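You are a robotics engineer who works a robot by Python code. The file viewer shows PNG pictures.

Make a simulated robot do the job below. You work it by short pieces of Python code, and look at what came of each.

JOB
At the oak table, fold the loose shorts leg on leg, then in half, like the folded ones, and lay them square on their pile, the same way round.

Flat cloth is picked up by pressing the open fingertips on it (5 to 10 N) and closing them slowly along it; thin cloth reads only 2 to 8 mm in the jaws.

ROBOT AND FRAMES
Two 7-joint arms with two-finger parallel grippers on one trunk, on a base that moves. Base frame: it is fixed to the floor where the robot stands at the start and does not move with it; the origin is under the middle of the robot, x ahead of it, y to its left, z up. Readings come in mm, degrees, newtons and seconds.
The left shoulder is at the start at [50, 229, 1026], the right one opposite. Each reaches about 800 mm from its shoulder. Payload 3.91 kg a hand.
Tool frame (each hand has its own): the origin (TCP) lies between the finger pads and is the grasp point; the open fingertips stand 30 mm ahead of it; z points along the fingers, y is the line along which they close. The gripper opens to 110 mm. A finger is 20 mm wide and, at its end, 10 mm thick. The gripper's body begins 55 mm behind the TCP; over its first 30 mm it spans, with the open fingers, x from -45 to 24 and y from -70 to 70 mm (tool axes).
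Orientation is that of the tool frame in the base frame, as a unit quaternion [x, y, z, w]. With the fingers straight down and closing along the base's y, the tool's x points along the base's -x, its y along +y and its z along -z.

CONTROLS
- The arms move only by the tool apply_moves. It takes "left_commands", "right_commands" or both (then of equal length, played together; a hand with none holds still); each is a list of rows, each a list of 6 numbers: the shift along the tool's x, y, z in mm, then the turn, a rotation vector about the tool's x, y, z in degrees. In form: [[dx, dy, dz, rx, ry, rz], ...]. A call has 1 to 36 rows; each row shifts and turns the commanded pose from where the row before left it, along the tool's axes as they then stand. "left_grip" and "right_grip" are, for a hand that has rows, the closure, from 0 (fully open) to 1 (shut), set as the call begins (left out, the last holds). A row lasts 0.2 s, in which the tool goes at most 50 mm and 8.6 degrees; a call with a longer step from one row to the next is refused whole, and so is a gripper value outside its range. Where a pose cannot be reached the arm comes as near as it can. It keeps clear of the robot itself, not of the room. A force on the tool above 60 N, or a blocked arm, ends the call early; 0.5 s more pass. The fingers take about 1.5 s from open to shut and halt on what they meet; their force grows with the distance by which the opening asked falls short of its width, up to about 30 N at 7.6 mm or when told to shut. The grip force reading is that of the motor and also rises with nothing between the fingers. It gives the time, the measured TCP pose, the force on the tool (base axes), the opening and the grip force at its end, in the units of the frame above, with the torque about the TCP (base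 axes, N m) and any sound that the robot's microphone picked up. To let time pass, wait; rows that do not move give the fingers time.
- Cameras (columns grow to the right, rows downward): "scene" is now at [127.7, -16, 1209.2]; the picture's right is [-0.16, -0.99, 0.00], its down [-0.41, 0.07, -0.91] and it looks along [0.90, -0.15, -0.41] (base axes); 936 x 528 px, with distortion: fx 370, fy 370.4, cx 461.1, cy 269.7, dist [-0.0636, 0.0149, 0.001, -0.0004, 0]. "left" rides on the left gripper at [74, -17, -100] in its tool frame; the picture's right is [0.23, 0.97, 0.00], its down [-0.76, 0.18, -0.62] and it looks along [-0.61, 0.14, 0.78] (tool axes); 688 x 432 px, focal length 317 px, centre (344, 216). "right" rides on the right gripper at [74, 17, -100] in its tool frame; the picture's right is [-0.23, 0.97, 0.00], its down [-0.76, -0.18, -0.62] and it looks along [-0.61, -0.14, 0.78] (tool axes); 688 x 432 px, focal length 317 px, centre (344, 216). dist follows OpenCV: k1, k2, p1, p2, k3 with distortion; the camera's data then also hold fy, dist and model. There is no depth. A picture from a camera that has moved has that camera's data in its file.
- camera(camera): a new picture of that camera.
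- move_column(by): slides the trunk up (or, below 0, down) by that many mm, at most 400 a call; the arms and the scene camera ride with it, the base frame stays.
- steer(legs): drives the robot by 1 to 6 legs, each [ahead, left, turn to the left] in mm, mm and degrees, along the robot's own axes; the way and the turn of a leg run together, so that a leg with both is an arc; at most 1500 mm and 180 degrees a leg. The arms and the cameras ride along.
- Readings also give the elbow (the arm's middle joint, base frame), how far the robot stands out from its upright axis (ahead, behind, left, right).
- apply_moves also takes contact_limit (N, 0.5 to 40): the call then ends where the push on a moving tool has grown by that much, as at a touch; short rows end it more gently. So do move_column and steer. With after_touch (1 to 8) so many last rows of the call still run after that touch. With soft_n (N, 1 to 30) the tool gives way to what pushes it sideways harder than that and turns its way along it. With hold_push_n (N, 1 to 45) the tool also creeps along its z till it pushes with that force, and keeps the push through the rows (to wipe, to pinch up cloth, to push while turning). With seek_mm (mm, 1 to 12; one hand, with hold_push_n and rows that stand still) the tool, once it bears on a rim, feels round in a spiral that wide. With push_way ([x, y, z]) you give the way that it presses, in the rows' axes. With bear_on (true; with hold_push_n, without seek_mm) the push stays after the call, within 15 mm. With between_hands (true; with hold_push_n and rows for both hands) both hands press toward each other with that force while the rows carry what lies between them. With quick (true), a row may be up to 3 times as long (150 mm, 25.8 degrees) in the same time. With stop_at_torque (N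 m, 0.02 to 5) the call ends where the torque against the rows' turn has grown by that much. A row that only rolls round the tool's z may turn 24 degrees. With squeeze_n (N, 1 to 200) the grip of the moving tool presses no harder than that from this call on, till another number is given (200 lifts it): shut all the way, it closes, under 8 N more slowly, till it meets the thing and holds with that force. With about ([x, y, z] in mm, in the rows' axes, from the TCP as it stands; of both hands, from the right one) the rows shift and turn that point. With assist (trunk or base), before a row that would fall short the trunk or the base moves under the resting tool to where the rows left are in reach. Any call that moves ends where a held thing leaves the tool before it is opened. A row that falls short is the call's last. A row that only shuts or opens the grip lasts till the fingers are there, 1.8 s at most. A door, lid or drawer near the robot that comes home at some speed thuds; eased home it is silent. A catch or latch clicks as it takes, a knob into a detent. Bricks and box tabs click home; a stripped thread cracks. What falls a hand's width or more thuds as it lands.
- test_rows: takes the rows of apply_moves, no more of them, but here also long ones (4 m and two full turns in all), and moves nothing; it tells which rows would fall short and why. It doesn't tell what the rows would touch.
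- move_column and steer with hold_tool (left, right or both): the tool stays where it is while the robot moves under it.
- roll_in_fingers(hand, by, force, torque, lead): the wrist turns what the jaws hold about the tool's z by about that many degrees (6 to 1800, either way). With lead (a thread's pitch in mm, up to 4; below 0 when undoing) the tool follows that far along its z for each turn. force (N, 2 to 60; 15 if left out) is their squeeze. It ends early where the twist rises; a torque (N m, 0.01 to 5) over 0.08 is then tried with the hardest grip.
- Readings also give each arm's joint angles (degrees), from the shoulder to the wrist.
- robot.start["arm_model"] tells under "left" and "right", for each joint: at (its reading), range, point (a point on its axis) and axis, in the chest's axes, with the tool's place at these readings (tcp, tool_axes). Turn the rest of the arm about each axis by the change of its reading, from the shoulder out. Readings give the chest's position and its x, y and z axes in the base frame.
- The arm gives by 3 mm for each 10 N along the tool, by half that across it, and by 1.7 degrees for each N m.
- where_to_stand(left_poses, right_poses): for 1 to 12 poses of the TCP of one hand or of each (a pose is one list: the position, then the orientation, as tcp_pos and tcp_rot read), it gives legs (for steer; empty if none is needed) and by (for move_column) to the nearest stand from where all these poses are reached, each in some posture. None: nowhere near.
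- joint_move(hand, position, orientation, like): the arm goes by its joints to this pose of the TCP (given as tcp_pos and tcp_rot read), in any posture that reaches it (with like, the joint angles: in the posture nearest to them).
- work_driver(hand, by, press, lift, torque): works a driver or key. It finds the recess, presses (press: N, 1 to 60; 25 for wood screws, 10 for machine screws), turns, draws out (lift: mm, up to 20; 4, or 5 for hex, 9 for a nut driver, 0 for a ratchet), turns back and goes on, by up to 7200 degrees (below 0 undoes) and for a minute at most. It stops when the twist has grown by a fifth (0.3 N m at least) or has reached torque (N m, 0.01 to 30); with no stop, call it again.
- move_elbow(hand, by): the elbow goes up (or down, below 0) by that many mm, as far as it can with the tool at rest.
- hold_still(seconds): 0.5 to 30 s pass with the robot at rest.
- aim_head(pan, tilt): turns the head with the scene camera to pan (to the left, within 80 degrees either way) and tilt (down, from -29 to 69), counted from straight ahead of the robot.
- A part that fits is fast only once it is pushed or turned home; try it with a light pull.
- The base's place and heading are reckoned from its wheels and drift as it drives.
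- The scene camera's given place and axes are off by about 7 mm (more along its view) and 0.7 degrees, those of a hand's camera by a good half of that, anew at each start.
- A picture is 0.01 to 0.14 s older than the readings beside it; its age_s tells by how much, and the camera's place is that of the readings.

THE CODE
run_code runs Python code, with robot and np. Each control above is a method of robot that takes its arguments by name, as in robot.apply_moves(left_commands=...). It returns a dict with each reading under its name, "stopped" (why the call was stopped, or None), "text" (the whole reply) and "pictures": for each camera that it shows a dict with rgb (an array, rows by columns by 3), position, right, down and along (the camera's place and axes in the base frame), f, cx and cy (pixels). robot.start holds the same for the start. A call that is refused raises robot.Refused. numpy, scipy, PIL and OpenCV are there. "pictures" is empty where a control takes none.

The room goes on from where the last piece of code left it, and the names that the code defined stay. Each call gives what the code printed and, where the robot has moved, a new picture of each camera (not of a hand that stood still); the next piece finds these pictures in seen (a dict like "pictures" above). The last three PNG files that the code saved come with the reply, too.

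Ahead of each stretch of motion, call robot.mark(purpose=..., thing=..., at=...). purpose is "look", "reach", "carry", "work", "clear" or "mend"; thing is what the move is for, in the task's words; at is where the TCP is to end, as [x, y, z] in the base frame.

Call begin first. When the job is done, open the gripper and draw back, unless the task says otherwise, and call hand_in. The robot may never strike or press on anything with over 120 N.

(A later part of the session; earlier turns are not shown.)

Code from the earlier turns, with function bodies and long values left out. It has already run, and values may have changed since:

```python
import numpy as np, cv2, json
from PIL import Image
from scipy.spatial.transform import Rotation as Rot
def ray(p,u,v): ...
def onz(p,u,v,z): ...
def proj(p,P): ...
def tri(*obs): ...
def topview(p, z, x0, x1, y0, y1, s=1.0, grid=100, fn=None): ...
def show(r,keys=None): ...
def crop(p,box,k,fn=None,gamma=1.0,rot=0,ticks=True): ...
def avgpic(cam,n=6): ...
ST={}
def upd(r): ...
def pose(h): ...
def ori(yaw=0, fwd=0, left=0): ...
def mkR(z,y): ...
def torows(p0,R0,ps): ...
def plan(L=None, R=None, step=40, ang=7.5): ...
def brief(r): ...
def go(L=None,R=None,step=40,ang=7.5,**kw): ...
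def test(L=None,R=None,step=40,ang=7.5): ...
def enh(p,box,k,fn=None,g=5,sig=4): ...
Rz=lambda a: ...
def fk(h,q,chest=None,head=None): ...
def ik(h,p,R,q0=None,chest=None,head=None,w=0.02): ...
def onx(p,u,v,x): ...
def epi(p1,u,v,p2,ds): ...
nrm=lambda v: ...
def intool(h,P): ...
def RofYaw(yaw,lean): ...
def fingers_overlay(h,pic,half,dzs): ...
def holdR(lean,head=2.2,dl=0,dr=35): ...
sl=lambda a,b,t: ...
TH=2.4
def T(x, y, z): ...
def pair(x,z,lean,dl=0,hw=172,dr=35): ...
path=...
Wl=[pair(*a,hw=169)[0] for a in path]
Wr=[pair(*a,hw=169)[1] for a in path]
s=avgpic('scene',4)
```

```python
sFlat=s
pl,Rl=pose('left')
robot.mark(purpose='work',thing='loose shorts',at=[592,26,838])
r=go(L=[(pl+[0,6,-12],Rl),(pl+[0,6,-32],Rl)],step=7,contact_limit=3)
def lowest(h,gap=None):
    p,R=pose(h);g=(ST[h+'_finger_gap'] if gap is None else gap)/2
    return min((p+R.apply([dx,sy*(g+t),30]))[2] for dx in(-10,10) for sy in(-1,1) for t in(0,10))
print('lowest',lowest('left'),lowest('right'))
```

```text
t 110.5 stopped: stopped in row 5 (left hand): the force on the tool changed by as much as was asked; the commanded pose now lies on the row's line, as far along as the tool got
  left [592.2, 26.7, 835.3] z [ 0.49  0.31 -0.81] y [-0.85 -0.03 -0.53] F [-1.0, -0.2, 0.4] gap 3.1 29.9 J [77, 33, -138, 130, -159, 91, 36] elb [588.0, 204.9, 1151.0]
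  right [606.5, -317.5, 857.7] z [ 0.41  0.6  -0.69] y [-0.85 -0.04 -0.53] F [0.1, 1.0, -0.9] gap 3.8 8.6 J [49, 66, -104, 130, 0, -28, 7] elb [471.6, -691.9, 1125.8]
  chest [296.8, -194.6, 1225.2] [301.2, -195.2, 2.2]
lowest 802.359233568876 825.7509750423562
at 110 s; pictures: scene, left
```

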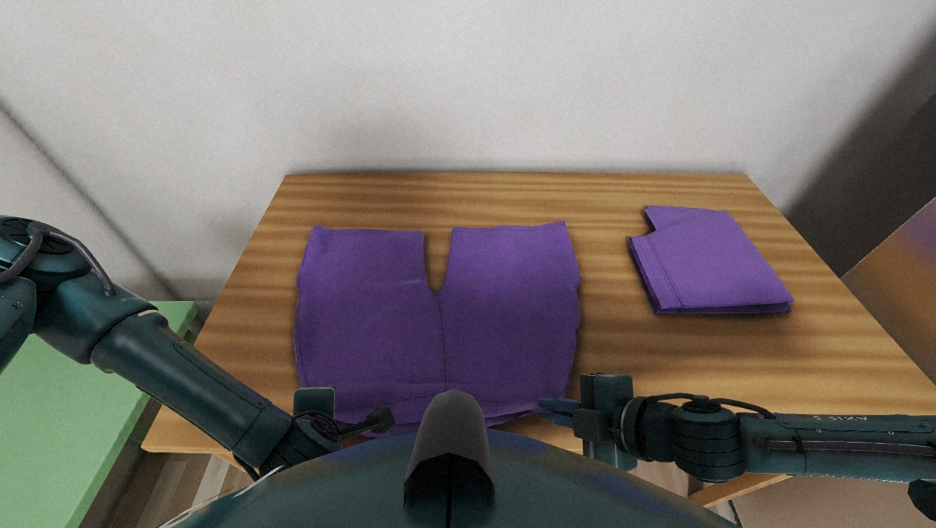

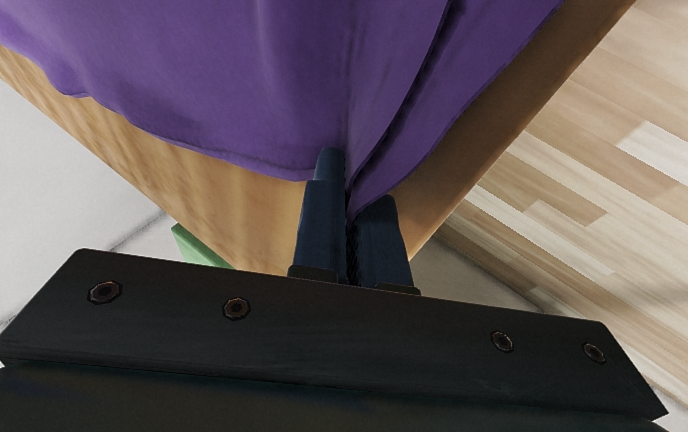

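```python
ZT=803
pl,Rl=pose('left')
W=[(pl+[0,1,7],Rl),(pl+[0,4,10],Rl),(pl+[-3,45,22],Rl),(pl+[30,60,110],sl(Rl,ori(180,25),0.15)),([790,20,1090],ori(180,25))]
test(L=W)
robot.mark(purpose='clear',thing='loose shorts',at=[790,20,1090])
r=go(L=W,step=[10,10,22,35,40],ang=8.2,left_grip=0.78)
s=avgpic('scene',4);l=avgpic('left',4)
topview(s,808,500,1300,-700,350,1.3,fn='a.png');
```

```text
every row is in reach
t 114.3 stopped: None
  left [790.0, 20.4, 1090.4] z [ 0.42  0.   -0.91] y [ 0.01 -1.   -0.  ] F [-0.4, 0.2, -0.3] gap 24.1 0.1 J [100, 50, -94, 112, -105, 78, 62] elb [541.1, 268.0, 1258.9]
  right [606.7, -317.6, 858.1] z [ 0.41  0.6  -0.69] y [-0.85 -0.04 -0.53] F [0.3, 0.5, -0.8] gap 3.8 8.5 J [49, 66, -104, 130, 0, -28, 7] elb [472.0, -693.0, 1125.9]
  chest [297.1, -194.7, 1224.1] [301.2, -195.2, 2.2]
at 114 s; pictures: scene, left, a.png
```

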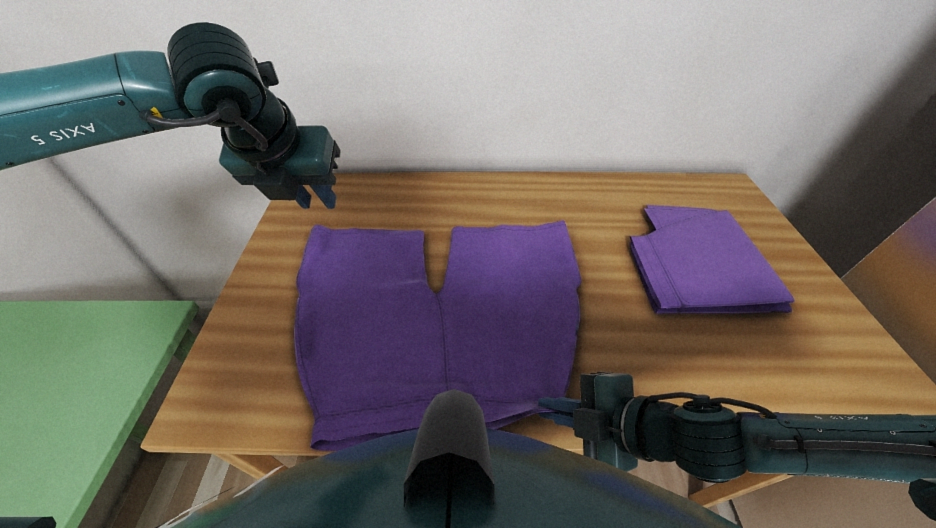

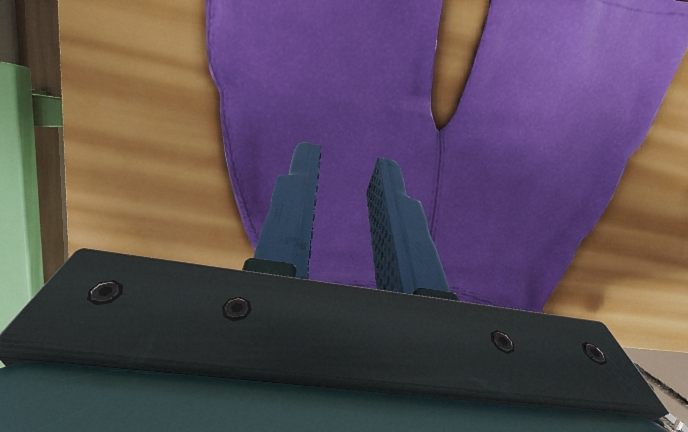

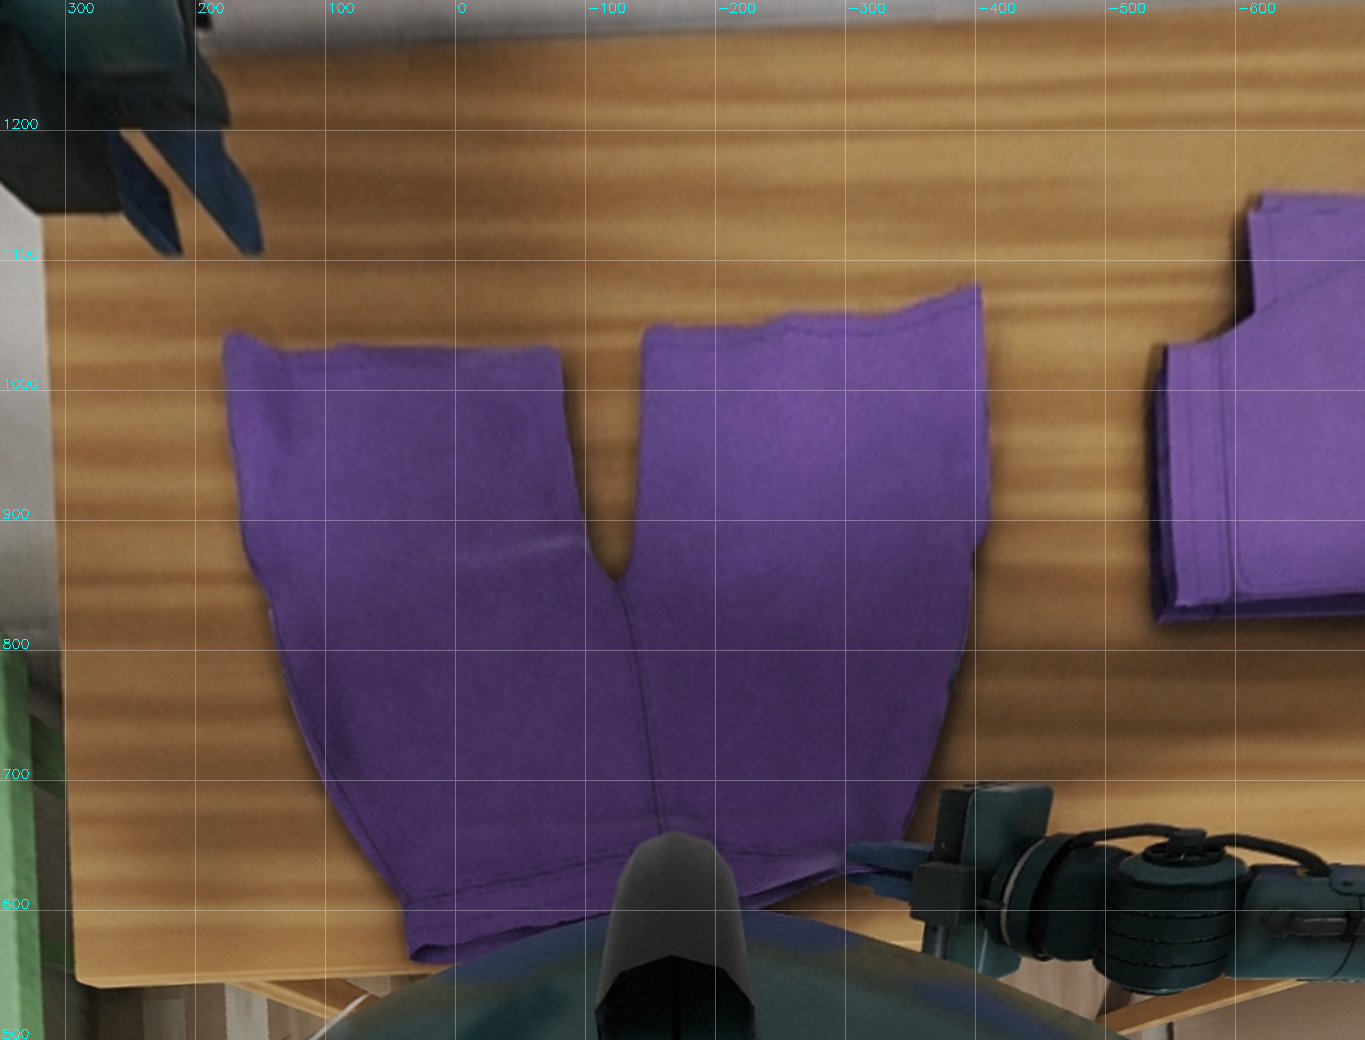

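```python
sF=s;lF=l
print('crotch',tri((s,437.5,294),(l,440,130)))
def eq(p,R,ch,hd):
    c0=np.array(ST['chest position']);h0=ST['robot x, y, heading'][2];Q=Rz(h0-hd)
    return c0+Q.apply(np.array(p,float)-ch),Q*R
Lpick=(np.array([985,-378,830]),ori(180,30))
Lrel=(np.array([955,125,850]),ori(180,30,-10))
Rstart=pose('right')
for ch,hd in(([300,-290,1145],2.2),([300,-270,1145],-10),([310,-250,1145],-15),([320,-220,1145],-20),([300,-300,1225],-15)):
    q,a,b=ik('left',*Lpick,chest=ch,head=hd);print(ch,hd,'L',q,a,b,[x.round() for x in (fk('left',q,ch,hd)[2][3],fk('left',q,ch,hd)[2][5])])
    q,a,b=ik('right',*Rstart,chest=ch,head=hd);print('    R',q,a,b,[x.round() for x in (fk('right',q,ch,hd)[2][3],fk('right',q,ch,hd)[2][5])])
Rend=(np.array([580,5,850]),mkR([0.35,-0.1,-0.93],[0,-1,0]))
print(Rend[1].as_matrix().round(2))
for ch,hd in(([300,-100,1145],2.2),([280,-100,1145],2.2),([300,-150,1145],2.2),([300,-150,1145],10),([300,-195,1145],10),([300,-195,1145],2.2)):
    q,a,b=ik('left',*Lrel,chest=ch,head=hd);print(ch,hd,'L',q,a,b,[x.round() for x in (fk('left',q,ch,hd)[2][3],fk('left',q,ch,hd)[2][5])])
    q,a,b=ik('right',*Rend,q0=[80,30,-110,110,-60,70,-60],chest=ch,head=hd);print('    R',q,a,b,[x.round() for x in (fk('right',q,ch,hd)[2][3],fk('right',q,ch,hd)[2][5])])
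```

```text
crotch (array([ 857.5, -124.1,  797.7]), [2.3, 2.3])
[300, -290, 1145] 2.2 L [  73.  -22.  -90.   17. -124.   48.   48.] 26.3 6.9 [array([ 614., -184., 1063.]), array([ 855., -348.,  991.])]
    R [  58.   48. -100.  140.   14.  -54.    8.] 0.0 0.0 [array([ 553., -727., 1024.]), array([ 529., -429.,  990.])]
[300, -270, 1145] -10 L [  75.  -18.  -99.    8. -110.   52.   47.] 2.6 0.7 [array([ 643., -214., 1067.]), array([ 887., -372.,  992.])]
    R [  66.   40. -104.  133.   24.  -45.    0.] 0.0 0.0 [array([ 500., -725., 1039.]), array([ 529., -430.,  988.])]
[310, -250, 1145] -15 L [  78.   -5. -101.   30. -115.   58.   63.] 0.0 0.0 [array([ 695., -164., 1077.]), array([ 893., -376.,  999.])]
    R [  70.   39. -107.  132.   27.  -41.   -3.] 0.0 0.0 [array([ 480., -719., 1053.]), array([ 531., -430.,  989.])]
[320, -220, 1145] -20 L [  78.    0. -102.   38. -117.   60.   71.] 0.0 0.0 [array([ 723., -144., 1076.]), array([ 888., -380.,  990.])]
    R [  76.   40. -112.  131.   31.  -34.   -7.] 0.0 0.0 [array([ 451., -708., 1077.]), array([ 532., -432.,  989.])]
[300, -300, 1225] -15 L [  69.   -4. -102.   22. -116.   47.   58.] 0.1 0.0 [array([ 673., -206., 1111.]), array([ 889., -379.,  993.])]
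    R [  57.   28. -107.  117.   16.  -40.   -1.] 0.0 0.0 [array([ 482., -719., 1066.]), array([ 530., -433.,  988.])]
[[ 0.94 -0.04  0.35]
 [ 0.   -0.99 -0.1 ]
 [ 0.35  0.09 -0.93]]
[300, -100, 1145] 2.2 L [  78.   32.  -94.   65. -104.   45.   36.] 0.0 0.0 [array([ 603.,  288., 1087.]), array([ 861.,  152., 1014.])]
    R [  61.   -8.  -94.  105. -135.  111.  112.] 0.0 0.0 [array([ 621., -254.,  996.]), array([ 514.,   25., 1026.])]
[280, -100, 1145] 2.2 L [  77.   28.  -92.   57. -101.   46.   30.] 0.0 0.0 [array([ 592.,  269., 1081.]), array([ 860.,  151., 1011.])]
    R [  65.   -7.  -95.  103. -132.  107.  110.] 0.0 0.0 [array([ 612., -259., 1014.]), array([ 514.,   25., 1026.])]
[300, -150, 1145] 2.2 L [  77.   37.  -92.   63. -100.   45.   27.] 0.0 0.0 [array([ 587.,  261., 1086.]), array([ 861.,  158., 1014.])]
    R [  69.  -17.  -99.   94. -126.  103.  115.] 0.0 0.0 [array([ 625., -257., 1038.]), array([ 515.,   23., 1025.])]
[300, -150, 1145] 10 L [ 76.  22. -89.  49. -97.  47.  18.] 0.0 0.0 [array([ 574.,  230., 1074.]), array([ 860.,  160., 1011.])]
    R [  68.  -10.  -97.   99. -127.  106.  119.] 0.0 0.0 [array([ 651., -246., 1030.]), array([ 516.,   22., 1025.])]
[300, -195, 1145] 10 L [ 75.  24. -86.  45. -93.  48.   9.] 0.0 0.0 [array([ 568.,  194., 1071.]), array([ 860.,  156., 1010.])]
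    R [  77.  -19. -103.   87. -117.   97.  120.] 0.0 0.0 [array([ 642., -246., 1076.]), array([ 519.,   23., 1024.])]
[300, -195, 1145] 2.2 L [ 75.  40. -89.  59. -95.  45.  18.] 0.0 0.0 [array([ 576.,  229., 1081.]), array([ 860.,  161., 1010.])]
    R [  56.  -22.  -90.   85. -142.  108.  103.] 5.9 2.1 [array([ 585., -278.,  988.]), array([ 517.,   12., 1027.])]
at 114 s; pictures: none, as the robot has not moved
```

```python
rr=avgpic('right',4)
crop(rr,(430,0,688,340),3,'a.png',gamma=0.5)
def ony(p,u,v,y):
    o,r=ray(p,u,v); return o+r*(y-o[1])/r[1]
for uv in[(589,70),(630,120),(628,210),(650,270),(625,10)]:
    print(uv,[ony(rr,*uv,y).round() for y in(-280,-195,-110)])
print('edge',[onz(rr,u,v,803).round() for u,v in[(540,2),(487,125),(432,250)]])
```

```text
(589, 70) [array([ 527., -280.,  736.]), array([ 501., -195.,  657.]), array([ 474., -110.,  578.])]
(630, 120) [array([ 503., -280.,  758.]), array([ 464., -195.,  691.]), array([ 424., -110.,  624.])]
(628, 210) [array([ 494., -280.,  804.]), array([ 449., -195.,  761.]), array([ 404., -110.,  718.])]
(650, 270) [array([ 480., -280.,  827.]), array([ 427., -195.,  797.]), array([ 375., -110.,  767.])]
(625, 10) [array([ 520., -280.,  695.]), array([ 490., -195.,  594.]), array([ 459., -110.,  492.])]
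edge [array([ 570., -368.,  803.]), array([ 567., -312.,  803.]), array([551.,  10., 803.])]
at 114 s; pictures: a.png
```

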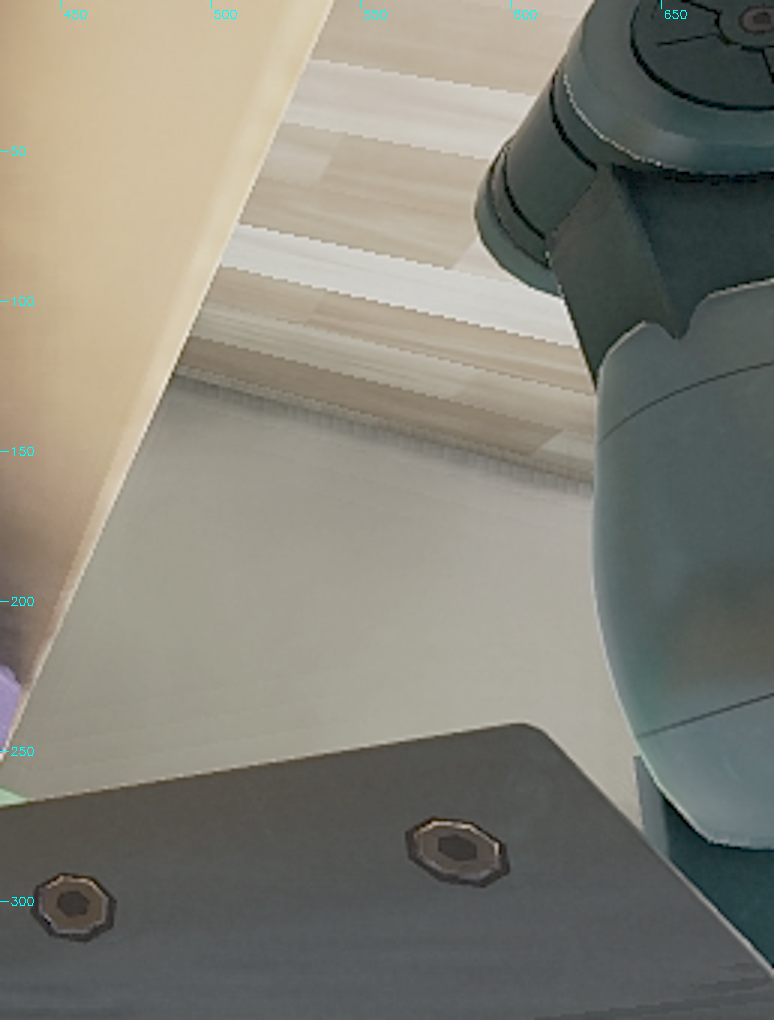

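```python
def leg_to(x,y,hd):
    x0,y0,h0=ST['robot x, y, heading'];d=np.array([x-x0,y-y0,0.]);dh=hd-h0
    # way and turn run together: an arc
    v=Rz(-h0-dh/2).apply(d);k=1 if abs(dh)<1e-3 else np.radians(dh)/2/np.sin(np.radians(dh)/2)
    return [float(v[0]*k),float(v[1]*k),float(dh)]
robot.mark(purpose='reach',thing='hem of the right leg of the loose shorts',at=[1000,-378,835])
r=upd(robot.move_column(by=-80,hold_tool='right'));brief(r)
if not r['stopped']:
    lg=leg_to(325,-225,-20);print(lg)
    r=upd(robot.steer(legs=[lg],hold_tool='right'));brief(r)
s=avgpic('scene',4);l=avgpic('left',4)
topview(s,808,500,1300,-700,350,1.3,fn='a.png');
```

```text
t 116.1 stopped: None
  left [789.7, 20.8, 1010.3] z [ 0.42  0.   -0.91] y [ 0. -1. -0.] F [-0.2, 0.4, -0.8] gap 24.1 0.0 J [99, 50, -94, 112, -106, 78, 62] elb [540.9, 268.9, 1179.0]
  right [607.0, -318.0, 858.9] z [ 0.4   0.6  -0.69] y [-0.85 -0.04 -0.53] F [0.2, 0.4, -0.9] gap 3.8 8.5 J [63, 73, -106, 143, 18, -34, -2] elb [464.1, -706.9, 1090.0]
  chest [297.0, -194.8, 1146.0] [301.2, -195.2, 2.2]
[28.300511119294526, -25.92093651889961, -22.2]
t 119.8 stopped: None
  left [858.5, -211.6, 1009.9] z [ 0.39 -0.16 -0.91] y [-0.38 -0.93 -0.  ] F [-0.4, 0.4, -0.3] gap 24.1 0.0 J [99, 50, -94, 112, -106, 78, 62] elb [722.0, 112.0, 1178.0]
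  right [607.1, -317.0, 858.1] z [ 0.41  0.59 -0.69] y [-0.85 -0.03 -0.53] F [0.3, 0.1, -0.8] gap 3.8 8.3 J [71, 40, -107, 132, 33, -38, -11] elb [445.9, -710.9, 1058.1]
  chest [321.0, -224.3, 1144.9] [323.5, -224.3, -19.8]
at 120 s; pictures: scene, left, a.png
```

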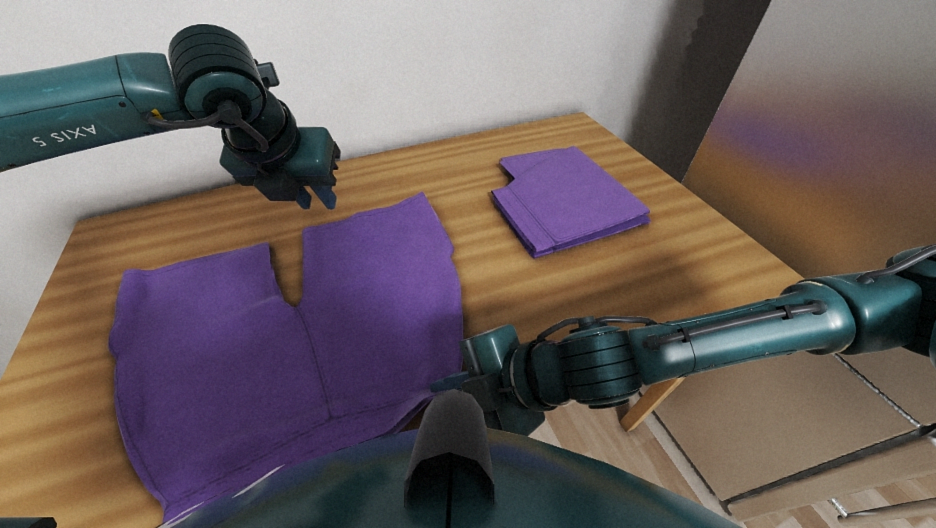

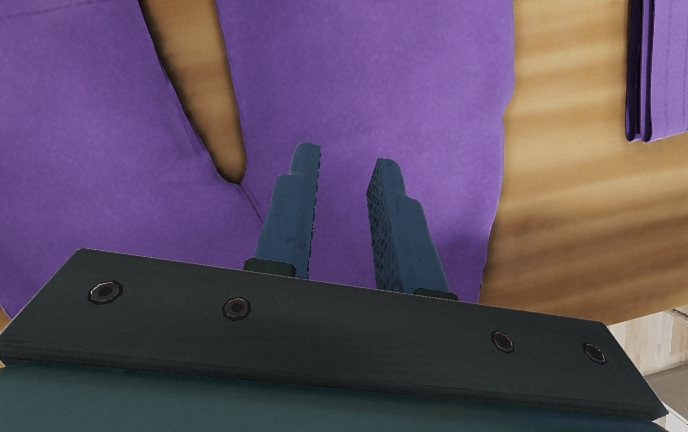

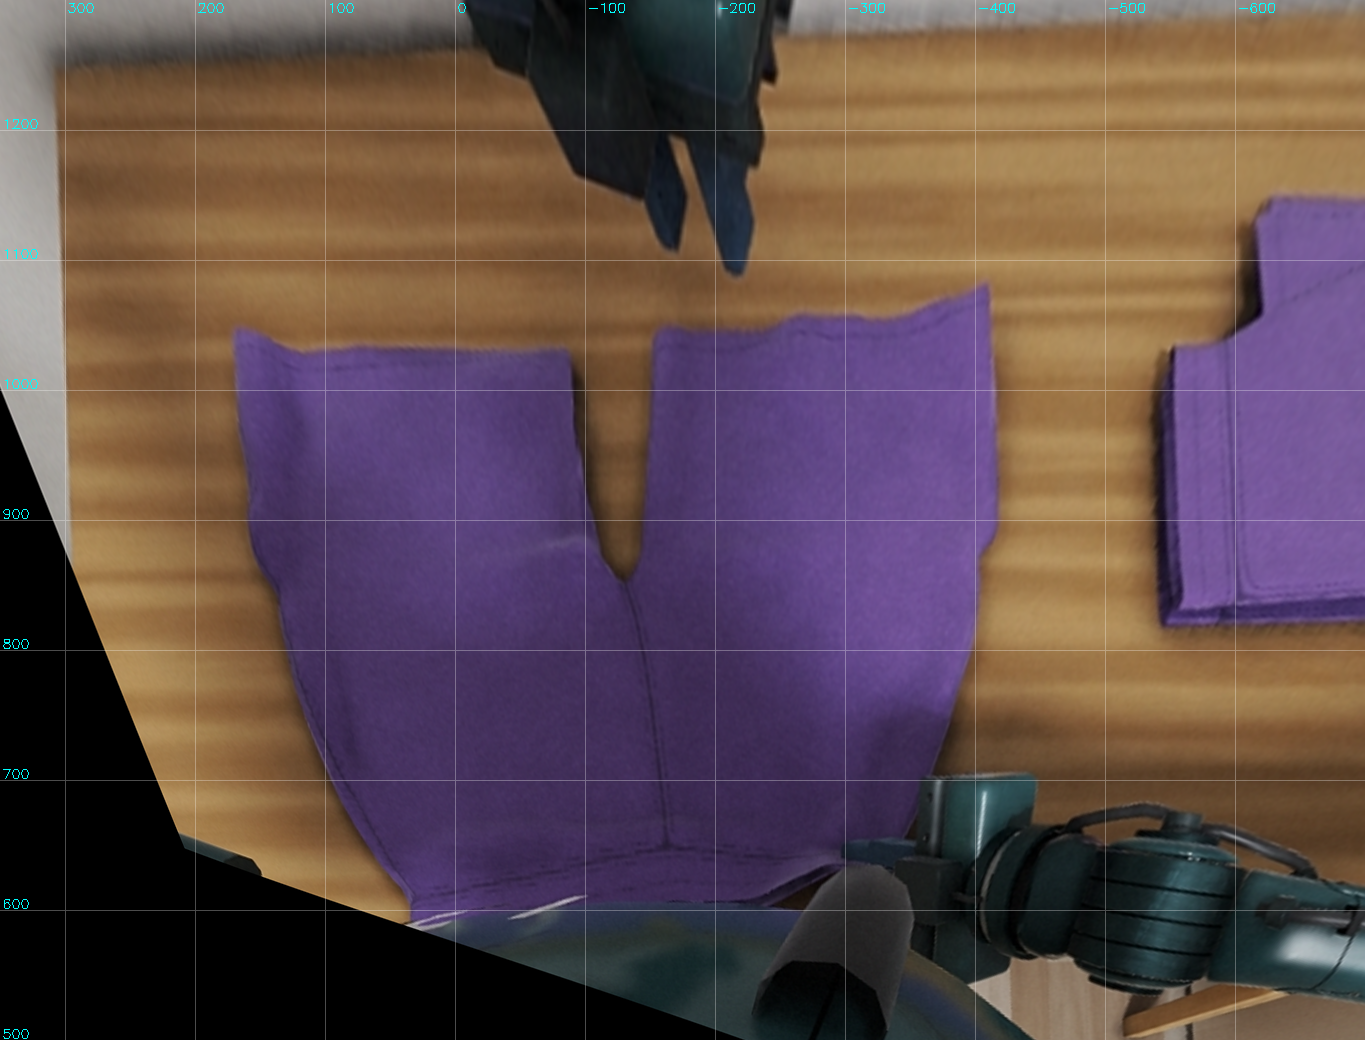

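```python
sG=s
Rp=ori(182,32)
W=[([1000,-380,895],Rp)]
test(L=W+[([1000,-380,833],Rp),([1000,-350,833],Rp)])
r=go(L=W,left_grip=0.36)
s=avgpic('scene',4);l=avgpic('left',4)
a=topview(l,808,850,1120,-500,-200,3,grid=50);b=topview(sG,808,850,1120,-500,-200,3,grid=50)
Image.fromarray(np.hstack([a,b])).save('a.png')
```

```text
every row is in reach
t 121.7 stopped: None
  left [1000.4, -380.4, 895.3] z [ 0.53  0.   -0.85] y [ 0.03 -1.    0.02] F [-0.5, 0.5, -0.2] gap 70.7 0.1 J [83, 3, -97, 42, -119, 66, 71] elb [734.0, -135.9, 1106.9]
  right [606.8, -317.1, 858.2] z [ 0.41  0.59 -0.69] y [-0.85 -0.03 -0.53] F [-0.3, 0.4, -1.0] gap 3.8 8.7 J [71, 40, -107, 132, 33, -38, -11] elb [445.9, -710.9, 1058.1]
  chest [320.9, -224.2, 1144.9] [323.5, -224.3, -19.8]
at 122 s; pictures: scene, left, a.png
```

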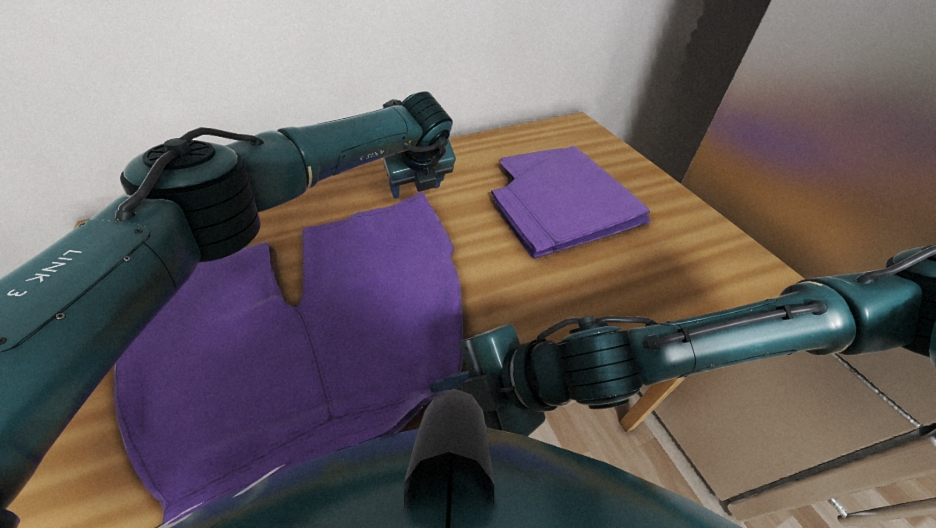

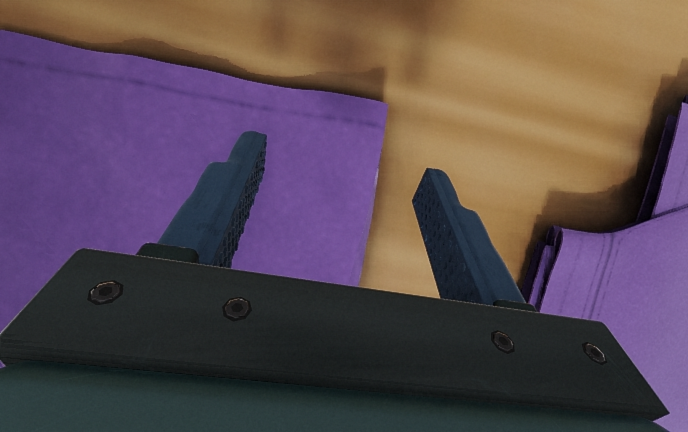

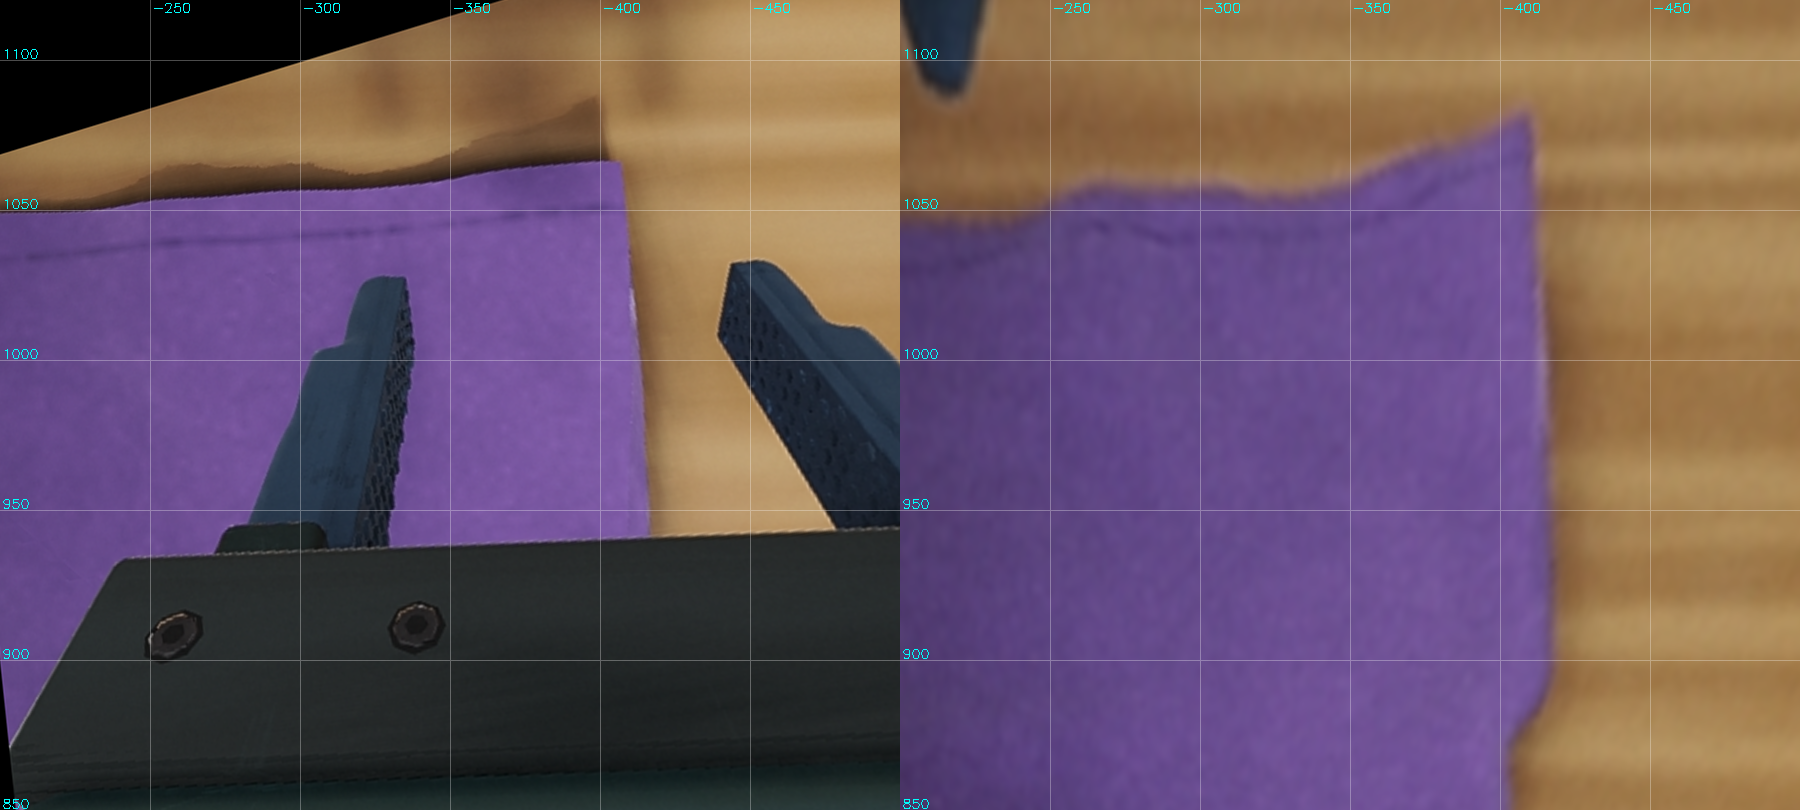

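```python
Rp=mkR([0.53,0.02,-0.85],[0.05,-1,0]);Rp=mkR(Rot.from_rotvec([np.radians(2),0,0]).apply(Rp.apply([0,0,1])),Rot.from_rotvec([np.radians(2),0,0]).apply(Rp.apply([0,1,0])))
print(Rp.as_matrix().round(3))
test(L=[([1011,-385,848],Rp),([1011,-385,828],Rp)])
robot.mark(purpose='reach',thing='hem of the right leg of the loose shorts',at=[1011,-385,835])
r=go(L=[([1011,-385,848],Rp)],step=25)
r=go(L=[([1011,-385,826],Rp)],step=4,contact_limit=6)
print(lowest('left'))
```

```text
[[ 0.847  0.047  0.529]
 [ 0.024 -0.998  0.05 ]
 [ 0.53  -0.029 -0.847]]
every row is in reach
t 122.5 stopped: None
  left [1011.0, -385.0, 847.2] z [ 0.53  0.05 -0.84] y [ 0.04 -1.   -0.03] F [-1.1, 0.0, -0.5] gap 70.7 0.1 J [78, -8, -98, 21, -119, 60, 63] elb [703.8, -185.8, 1076.9]
  right [607.1, -317.0, 858.1] z [ 0.41  0.59 -0.69] y [-0.85 -0.03 -0.53] F [0.3, 0.3, -1.2] gap 3.8 8.7 J [71, 40, -107, 132, 33, -38, -11] elb [445.9, -710.9, 1058.1]
  chest [321.1, -224.0, 1144.9] [323.6, -224.3, -19.8]
t 124.9 stopped: stopped in row 6 (left hand): the force on the tool changed by as much as was asked; the commanded pose now lies on the row's line, as far along as the tool got
  left [1010.8, -385.5, 836.9] z [ 0.53  0.05 -0.84] y [ 0.04 -1.   -0.03] F [-1.3, -0.1, 1.9] gap 70.7 0.1 J [73, -12, -71, 12, -144, 60, 56] elb [686.9, -204.9, 1065.9]
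  right [606.6, -317.5, 859.7] z [ 0.41  0.59 -0.69] y [-0.85 -0.03 -0.53] F [0.2, 0.5, -1.1] gap 3.8 8.7 J [71, 40, -107, 132, 33, -38, -11] elb [445.6, -711.0, 1059.0]
  chest [320.7, -224.4, 1145.7] [323.6, -224.3, -19.8]
804.6836129304627
at 125 s; pictures: scene, left
```

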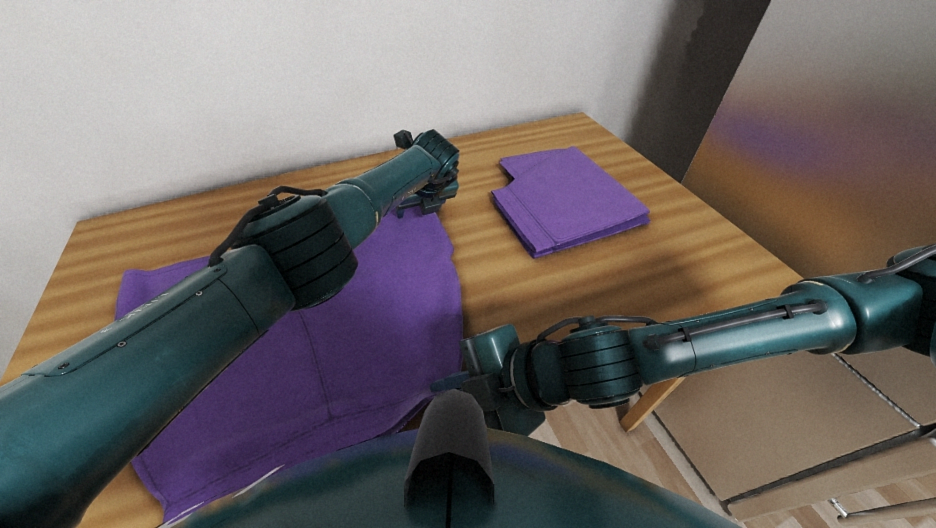

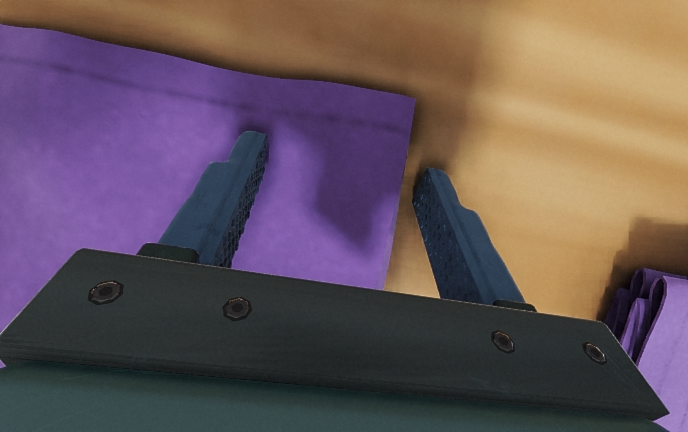

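```python
p,R=pose('left')
d=R.inv().apply([0,5.0,0]).tolist();pw=R.inv().apply([0,0,-1]).tolist()
robot.mark(purpose='work',thing='loose shorts, leg on leg',at=[1011,-362,835])
r=upd(robot.apply_moves(left_commands=[d+[0,0,0]]*5+[[0]*6]*3,left_grip=1.0,hold_push_n=6,push_way=pw));brief(r)
l=avgpic('left',3);crop(l,(180,0,520,290),3.5,'a.png',gamma=0.6);
```

```text
t 126.7 stopped: None
  left [1010.6, -360.9, 837.6] z [ 0.53  0.05 -0.85] y [ 0.04 -1.   -0.03] F [-1.3, 0.2, 6.2] gap 6.6 12.8 J [70, -1, -72, 33, -145, 67, 62] elb [713.9, -148.0, 1045.2]
  right [606.5, -317.5, 859.8] z [ 0.41  0.59 -0.69] y [-0.85 -0.03 -0.53] F [0.1, 0.3, -0.9] gap 3.8 8.7 J [71, 40, -107, 132, 33, -38, -11] elb [445.6, -711.0, 1059.0]
  chest [320.3, -224.3, 1145.7] [323.6, -224.3, -19.8]
at 127 s; pictures: scene, left, a.png
```

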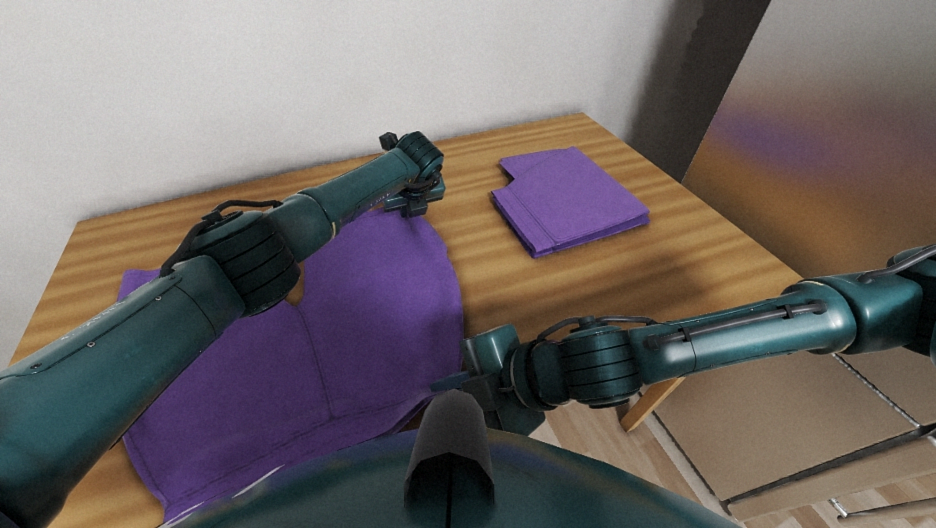

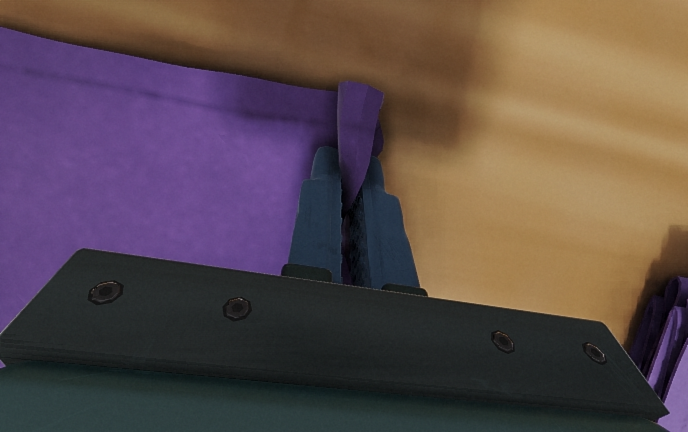

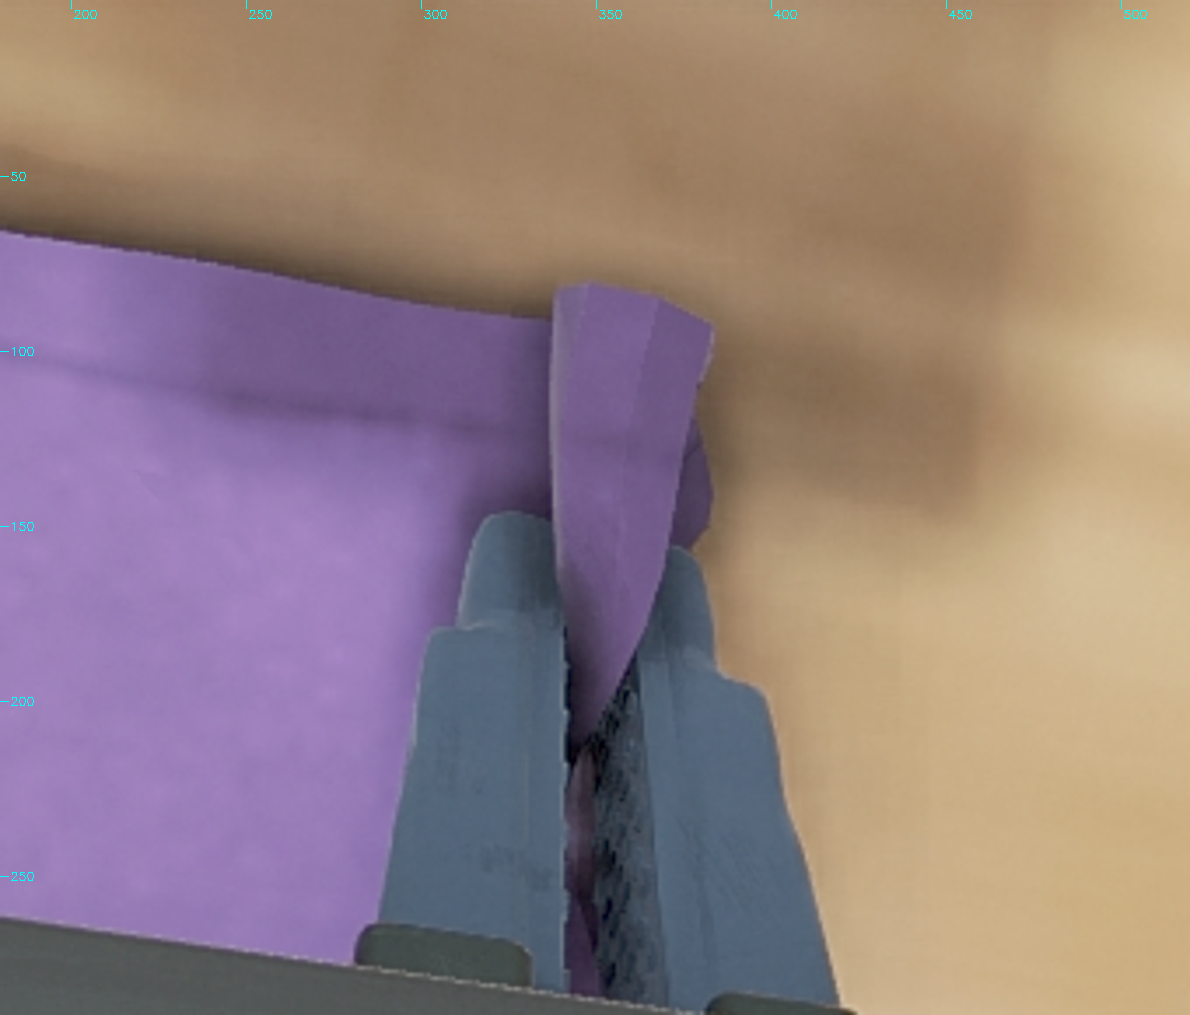

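```python
def xf(b0,b1):
    Q=Rz(b1[2]-b0[2]);a=np.array([b0[0],b0[1],0.]);b=np.array([b1[0],b1[1],0.])
    return lambda p,R:(b+Q.apply(np.array(p,float)-a),Q*R)
def fromtip(tip,R): return (np.array(tip,float)-R.apply([0,0,30]),R)
b0=ST['robot x, y, heading'];b1=[318,-148,2]
back=xf(b1,b0);fw=xf(b0,b1)
pl,Rl=pose('left');pr,Rr=pose('right')
RLe=mkR([0.52,-0.22,-0.82],[0.09,-1,0]);RRe=mkR([0.40,-0.12,-0.9],[0.1,-1,0])
Le=fromtip([985,100,826],RLe);Re=(np.array([573,8,858]),RRe)
Leb=back(*Le);Reb=back(*Re)
L1=[fromtip([1022,-345,865],sl(Rl,Leb[1],0.2)),fromtip([1015,-305,935],sl(Rl,Leb[1],0.55))]
R1=[(np.array([607,-285,905]),sl(Rr,Reb[1],0.2)),(np.array([606,-228,960]),sl(Rr,Reb[1],0.55))]
print('after base',fw(*L1[-1])[0],fw(*R1[-1])[0])
test(L=L1+[Leb],R=R1+[Reb])
for h,W in(('left',L1+[Leb]),('right',R1+[Reb])):
  q=None
  for p,R in W:
    q,e1_,e2_=ik(h,np.array(p),R,q);print(h,q,e1_,e2_,fk(h,q)[2][3].round(),fk(h,q)[2][5].round())
```

```text
after base [974.10559309  34.17839715 960.48812817] [581.5784585 -46.5611208 960.       ]
every row is in reach
left [  71.   11.  -69.   53. -141.   73.   59.] 0.0 0.0 [ 735.  -87. 1052.] [ 910. -332. 1053.]
left [  72.   25.  -63.   71. -131.   77.   50.] 0.0 0.0 [ 745.  -12. 1065.] [ 910. -257. 1120.]
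left [  59.   33.  -58.   65. -118.   56.   23.] 0.0 0.0 [ 720.   40. 1016.] [ 947. -157. 1010.]
right [  86.   27. -106.  133.   51.  -52.  -17.] 0.0 0.0 [ 515. -669. 1120.] [ 544. -376. 1061.]
right [100.   2. -98. 122.  77. -72. -33.] 0.0 0.0 [ 581. -552. 1197.] [ 555. -258. 1138.]
right [  74.  -22. -103.   95.   58. -103.  -63.] 0.0 0.0 [ 587. -421. 1064.] [ 557. -124. 1031.]
at 127 s; pictures: scene
```

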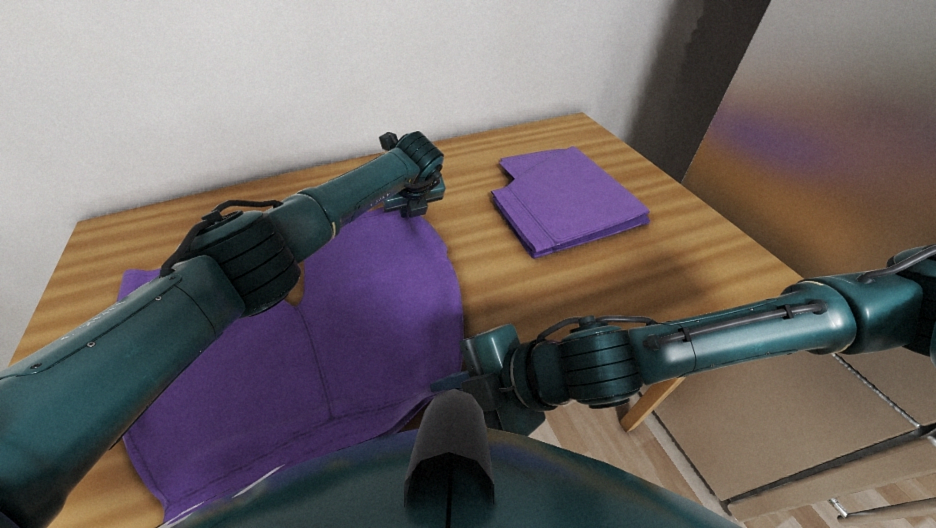

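```python
b1=[318,-138,2];back=xf(b1,b0);fw=xf(b0,b1)
Leb=back(*Le);Reb=back(*Re)
L1=[fromtip([1022,-348,865],sl(Rl,Leb[1],0.2)),fromtip([1018,-310,935],sl(Rl,Leb[1],0.55))]
R1=[(np.array([607,-290,900]),sl(Rr,Reb[1],0.2)),(np.array([606,-242,942]),sl(Rr,Reb[1],0.55))]
robot.mark(purpose='work',thing='loose shorts, leg on leg',at=Le[0].round().tolist())
r=go(L=L1,R=R1,step=22,ang=6)
```

```text
t 128.7 stopped: None
  left [1003.4, -302.5, 957.1] z [ 0.48 -0.2  -0.85] y [-0.21 -0.97  0.11] F [-0.8, 0.7, -1.2] gap 3.8 29.6 J [73, 24, -64, 70, -131, 76, 50] elb [747.1, -18.2, 1067.0]
  right [605.8, -242.1, 942.2] z [ 0.27  0.16 -0.95] y [-0.65 -0.69 -0.31] F [0.9, 0.0, -0.9] gap 3.8 8.1 J [102, 4, -103, 124, 75, -67, -31] elb [575.9, -559.9, 1207.0]
  chest [321.0, -224.6, 1145.7] [323.5, -224.3, -19.8]
at 129 s; pictures: scene, right, left
```

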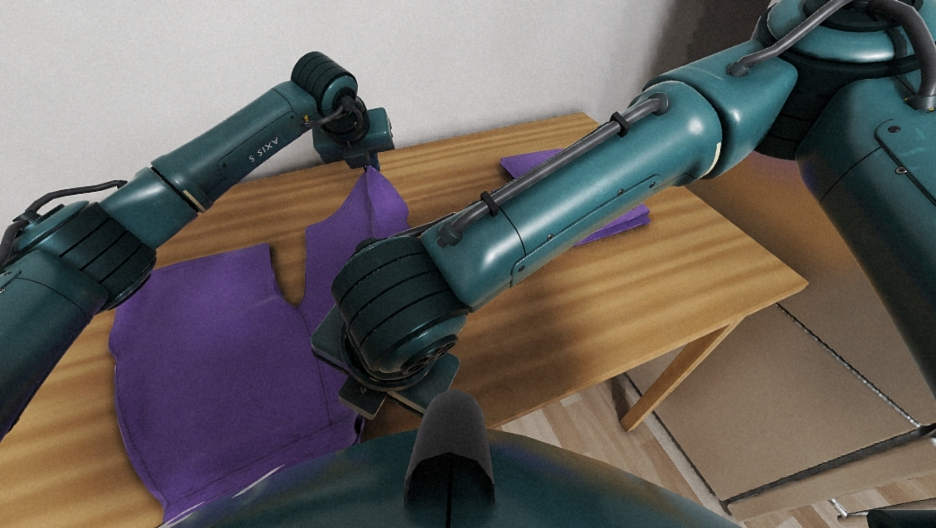

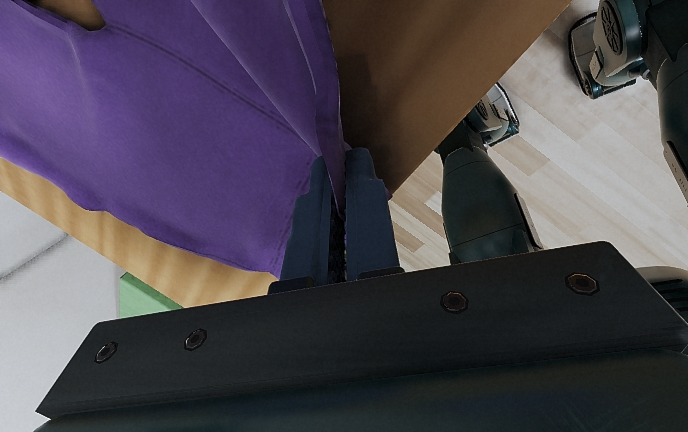

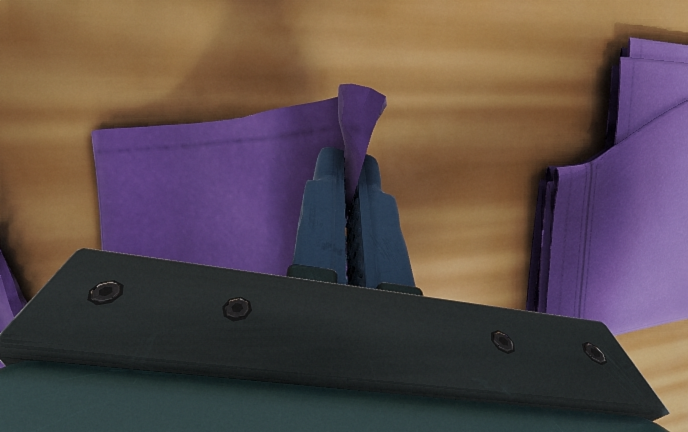

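```python
lg=leg_to(*b1);print(lg)
r=upd(robot.steer(legs=[lg]));brief(r)
s=avgpic('scene',3);l=avgpic('left',3);rr=avgpic('right',3)
a=topview(s,808,500,1150,-400,300,1.3);b=topview(l,808,500,1150,-400,300,1.3)
Image.fromarray(np.hstack([a,b])).save('a.png')
```

```text
[-18.89907745016256, 84.92134296850192, 21.8]
t 131.3 stopped: None
  left [974.4, 55.5, 957.4] z [ 0.53 -0.   -0.85] y [ 0.18 -0.98  0.12] F [-1.0, 0.2, -0.8] gap 3.8 30.0 J [73, 24, -64, 70, -131, 76, 50] elb [627.0, 219.0, 1067.1]
  right [584.5, -42.7, 941.7] z [ 0.19  0.26 -0.95] y [-0.33 -0.89 -0.31] F [0.5, 0.5, -1.0] gap 3.8 9.1 J [102, 4, -103, 124, 75, -67, -31] elb [679.9, -348.0, 1206.0]
  chest [314.9, -136.6, 1145.6] [313.9, -138.5, 2.7]
at 132 s; pictures: scene, right, left, a.png
```

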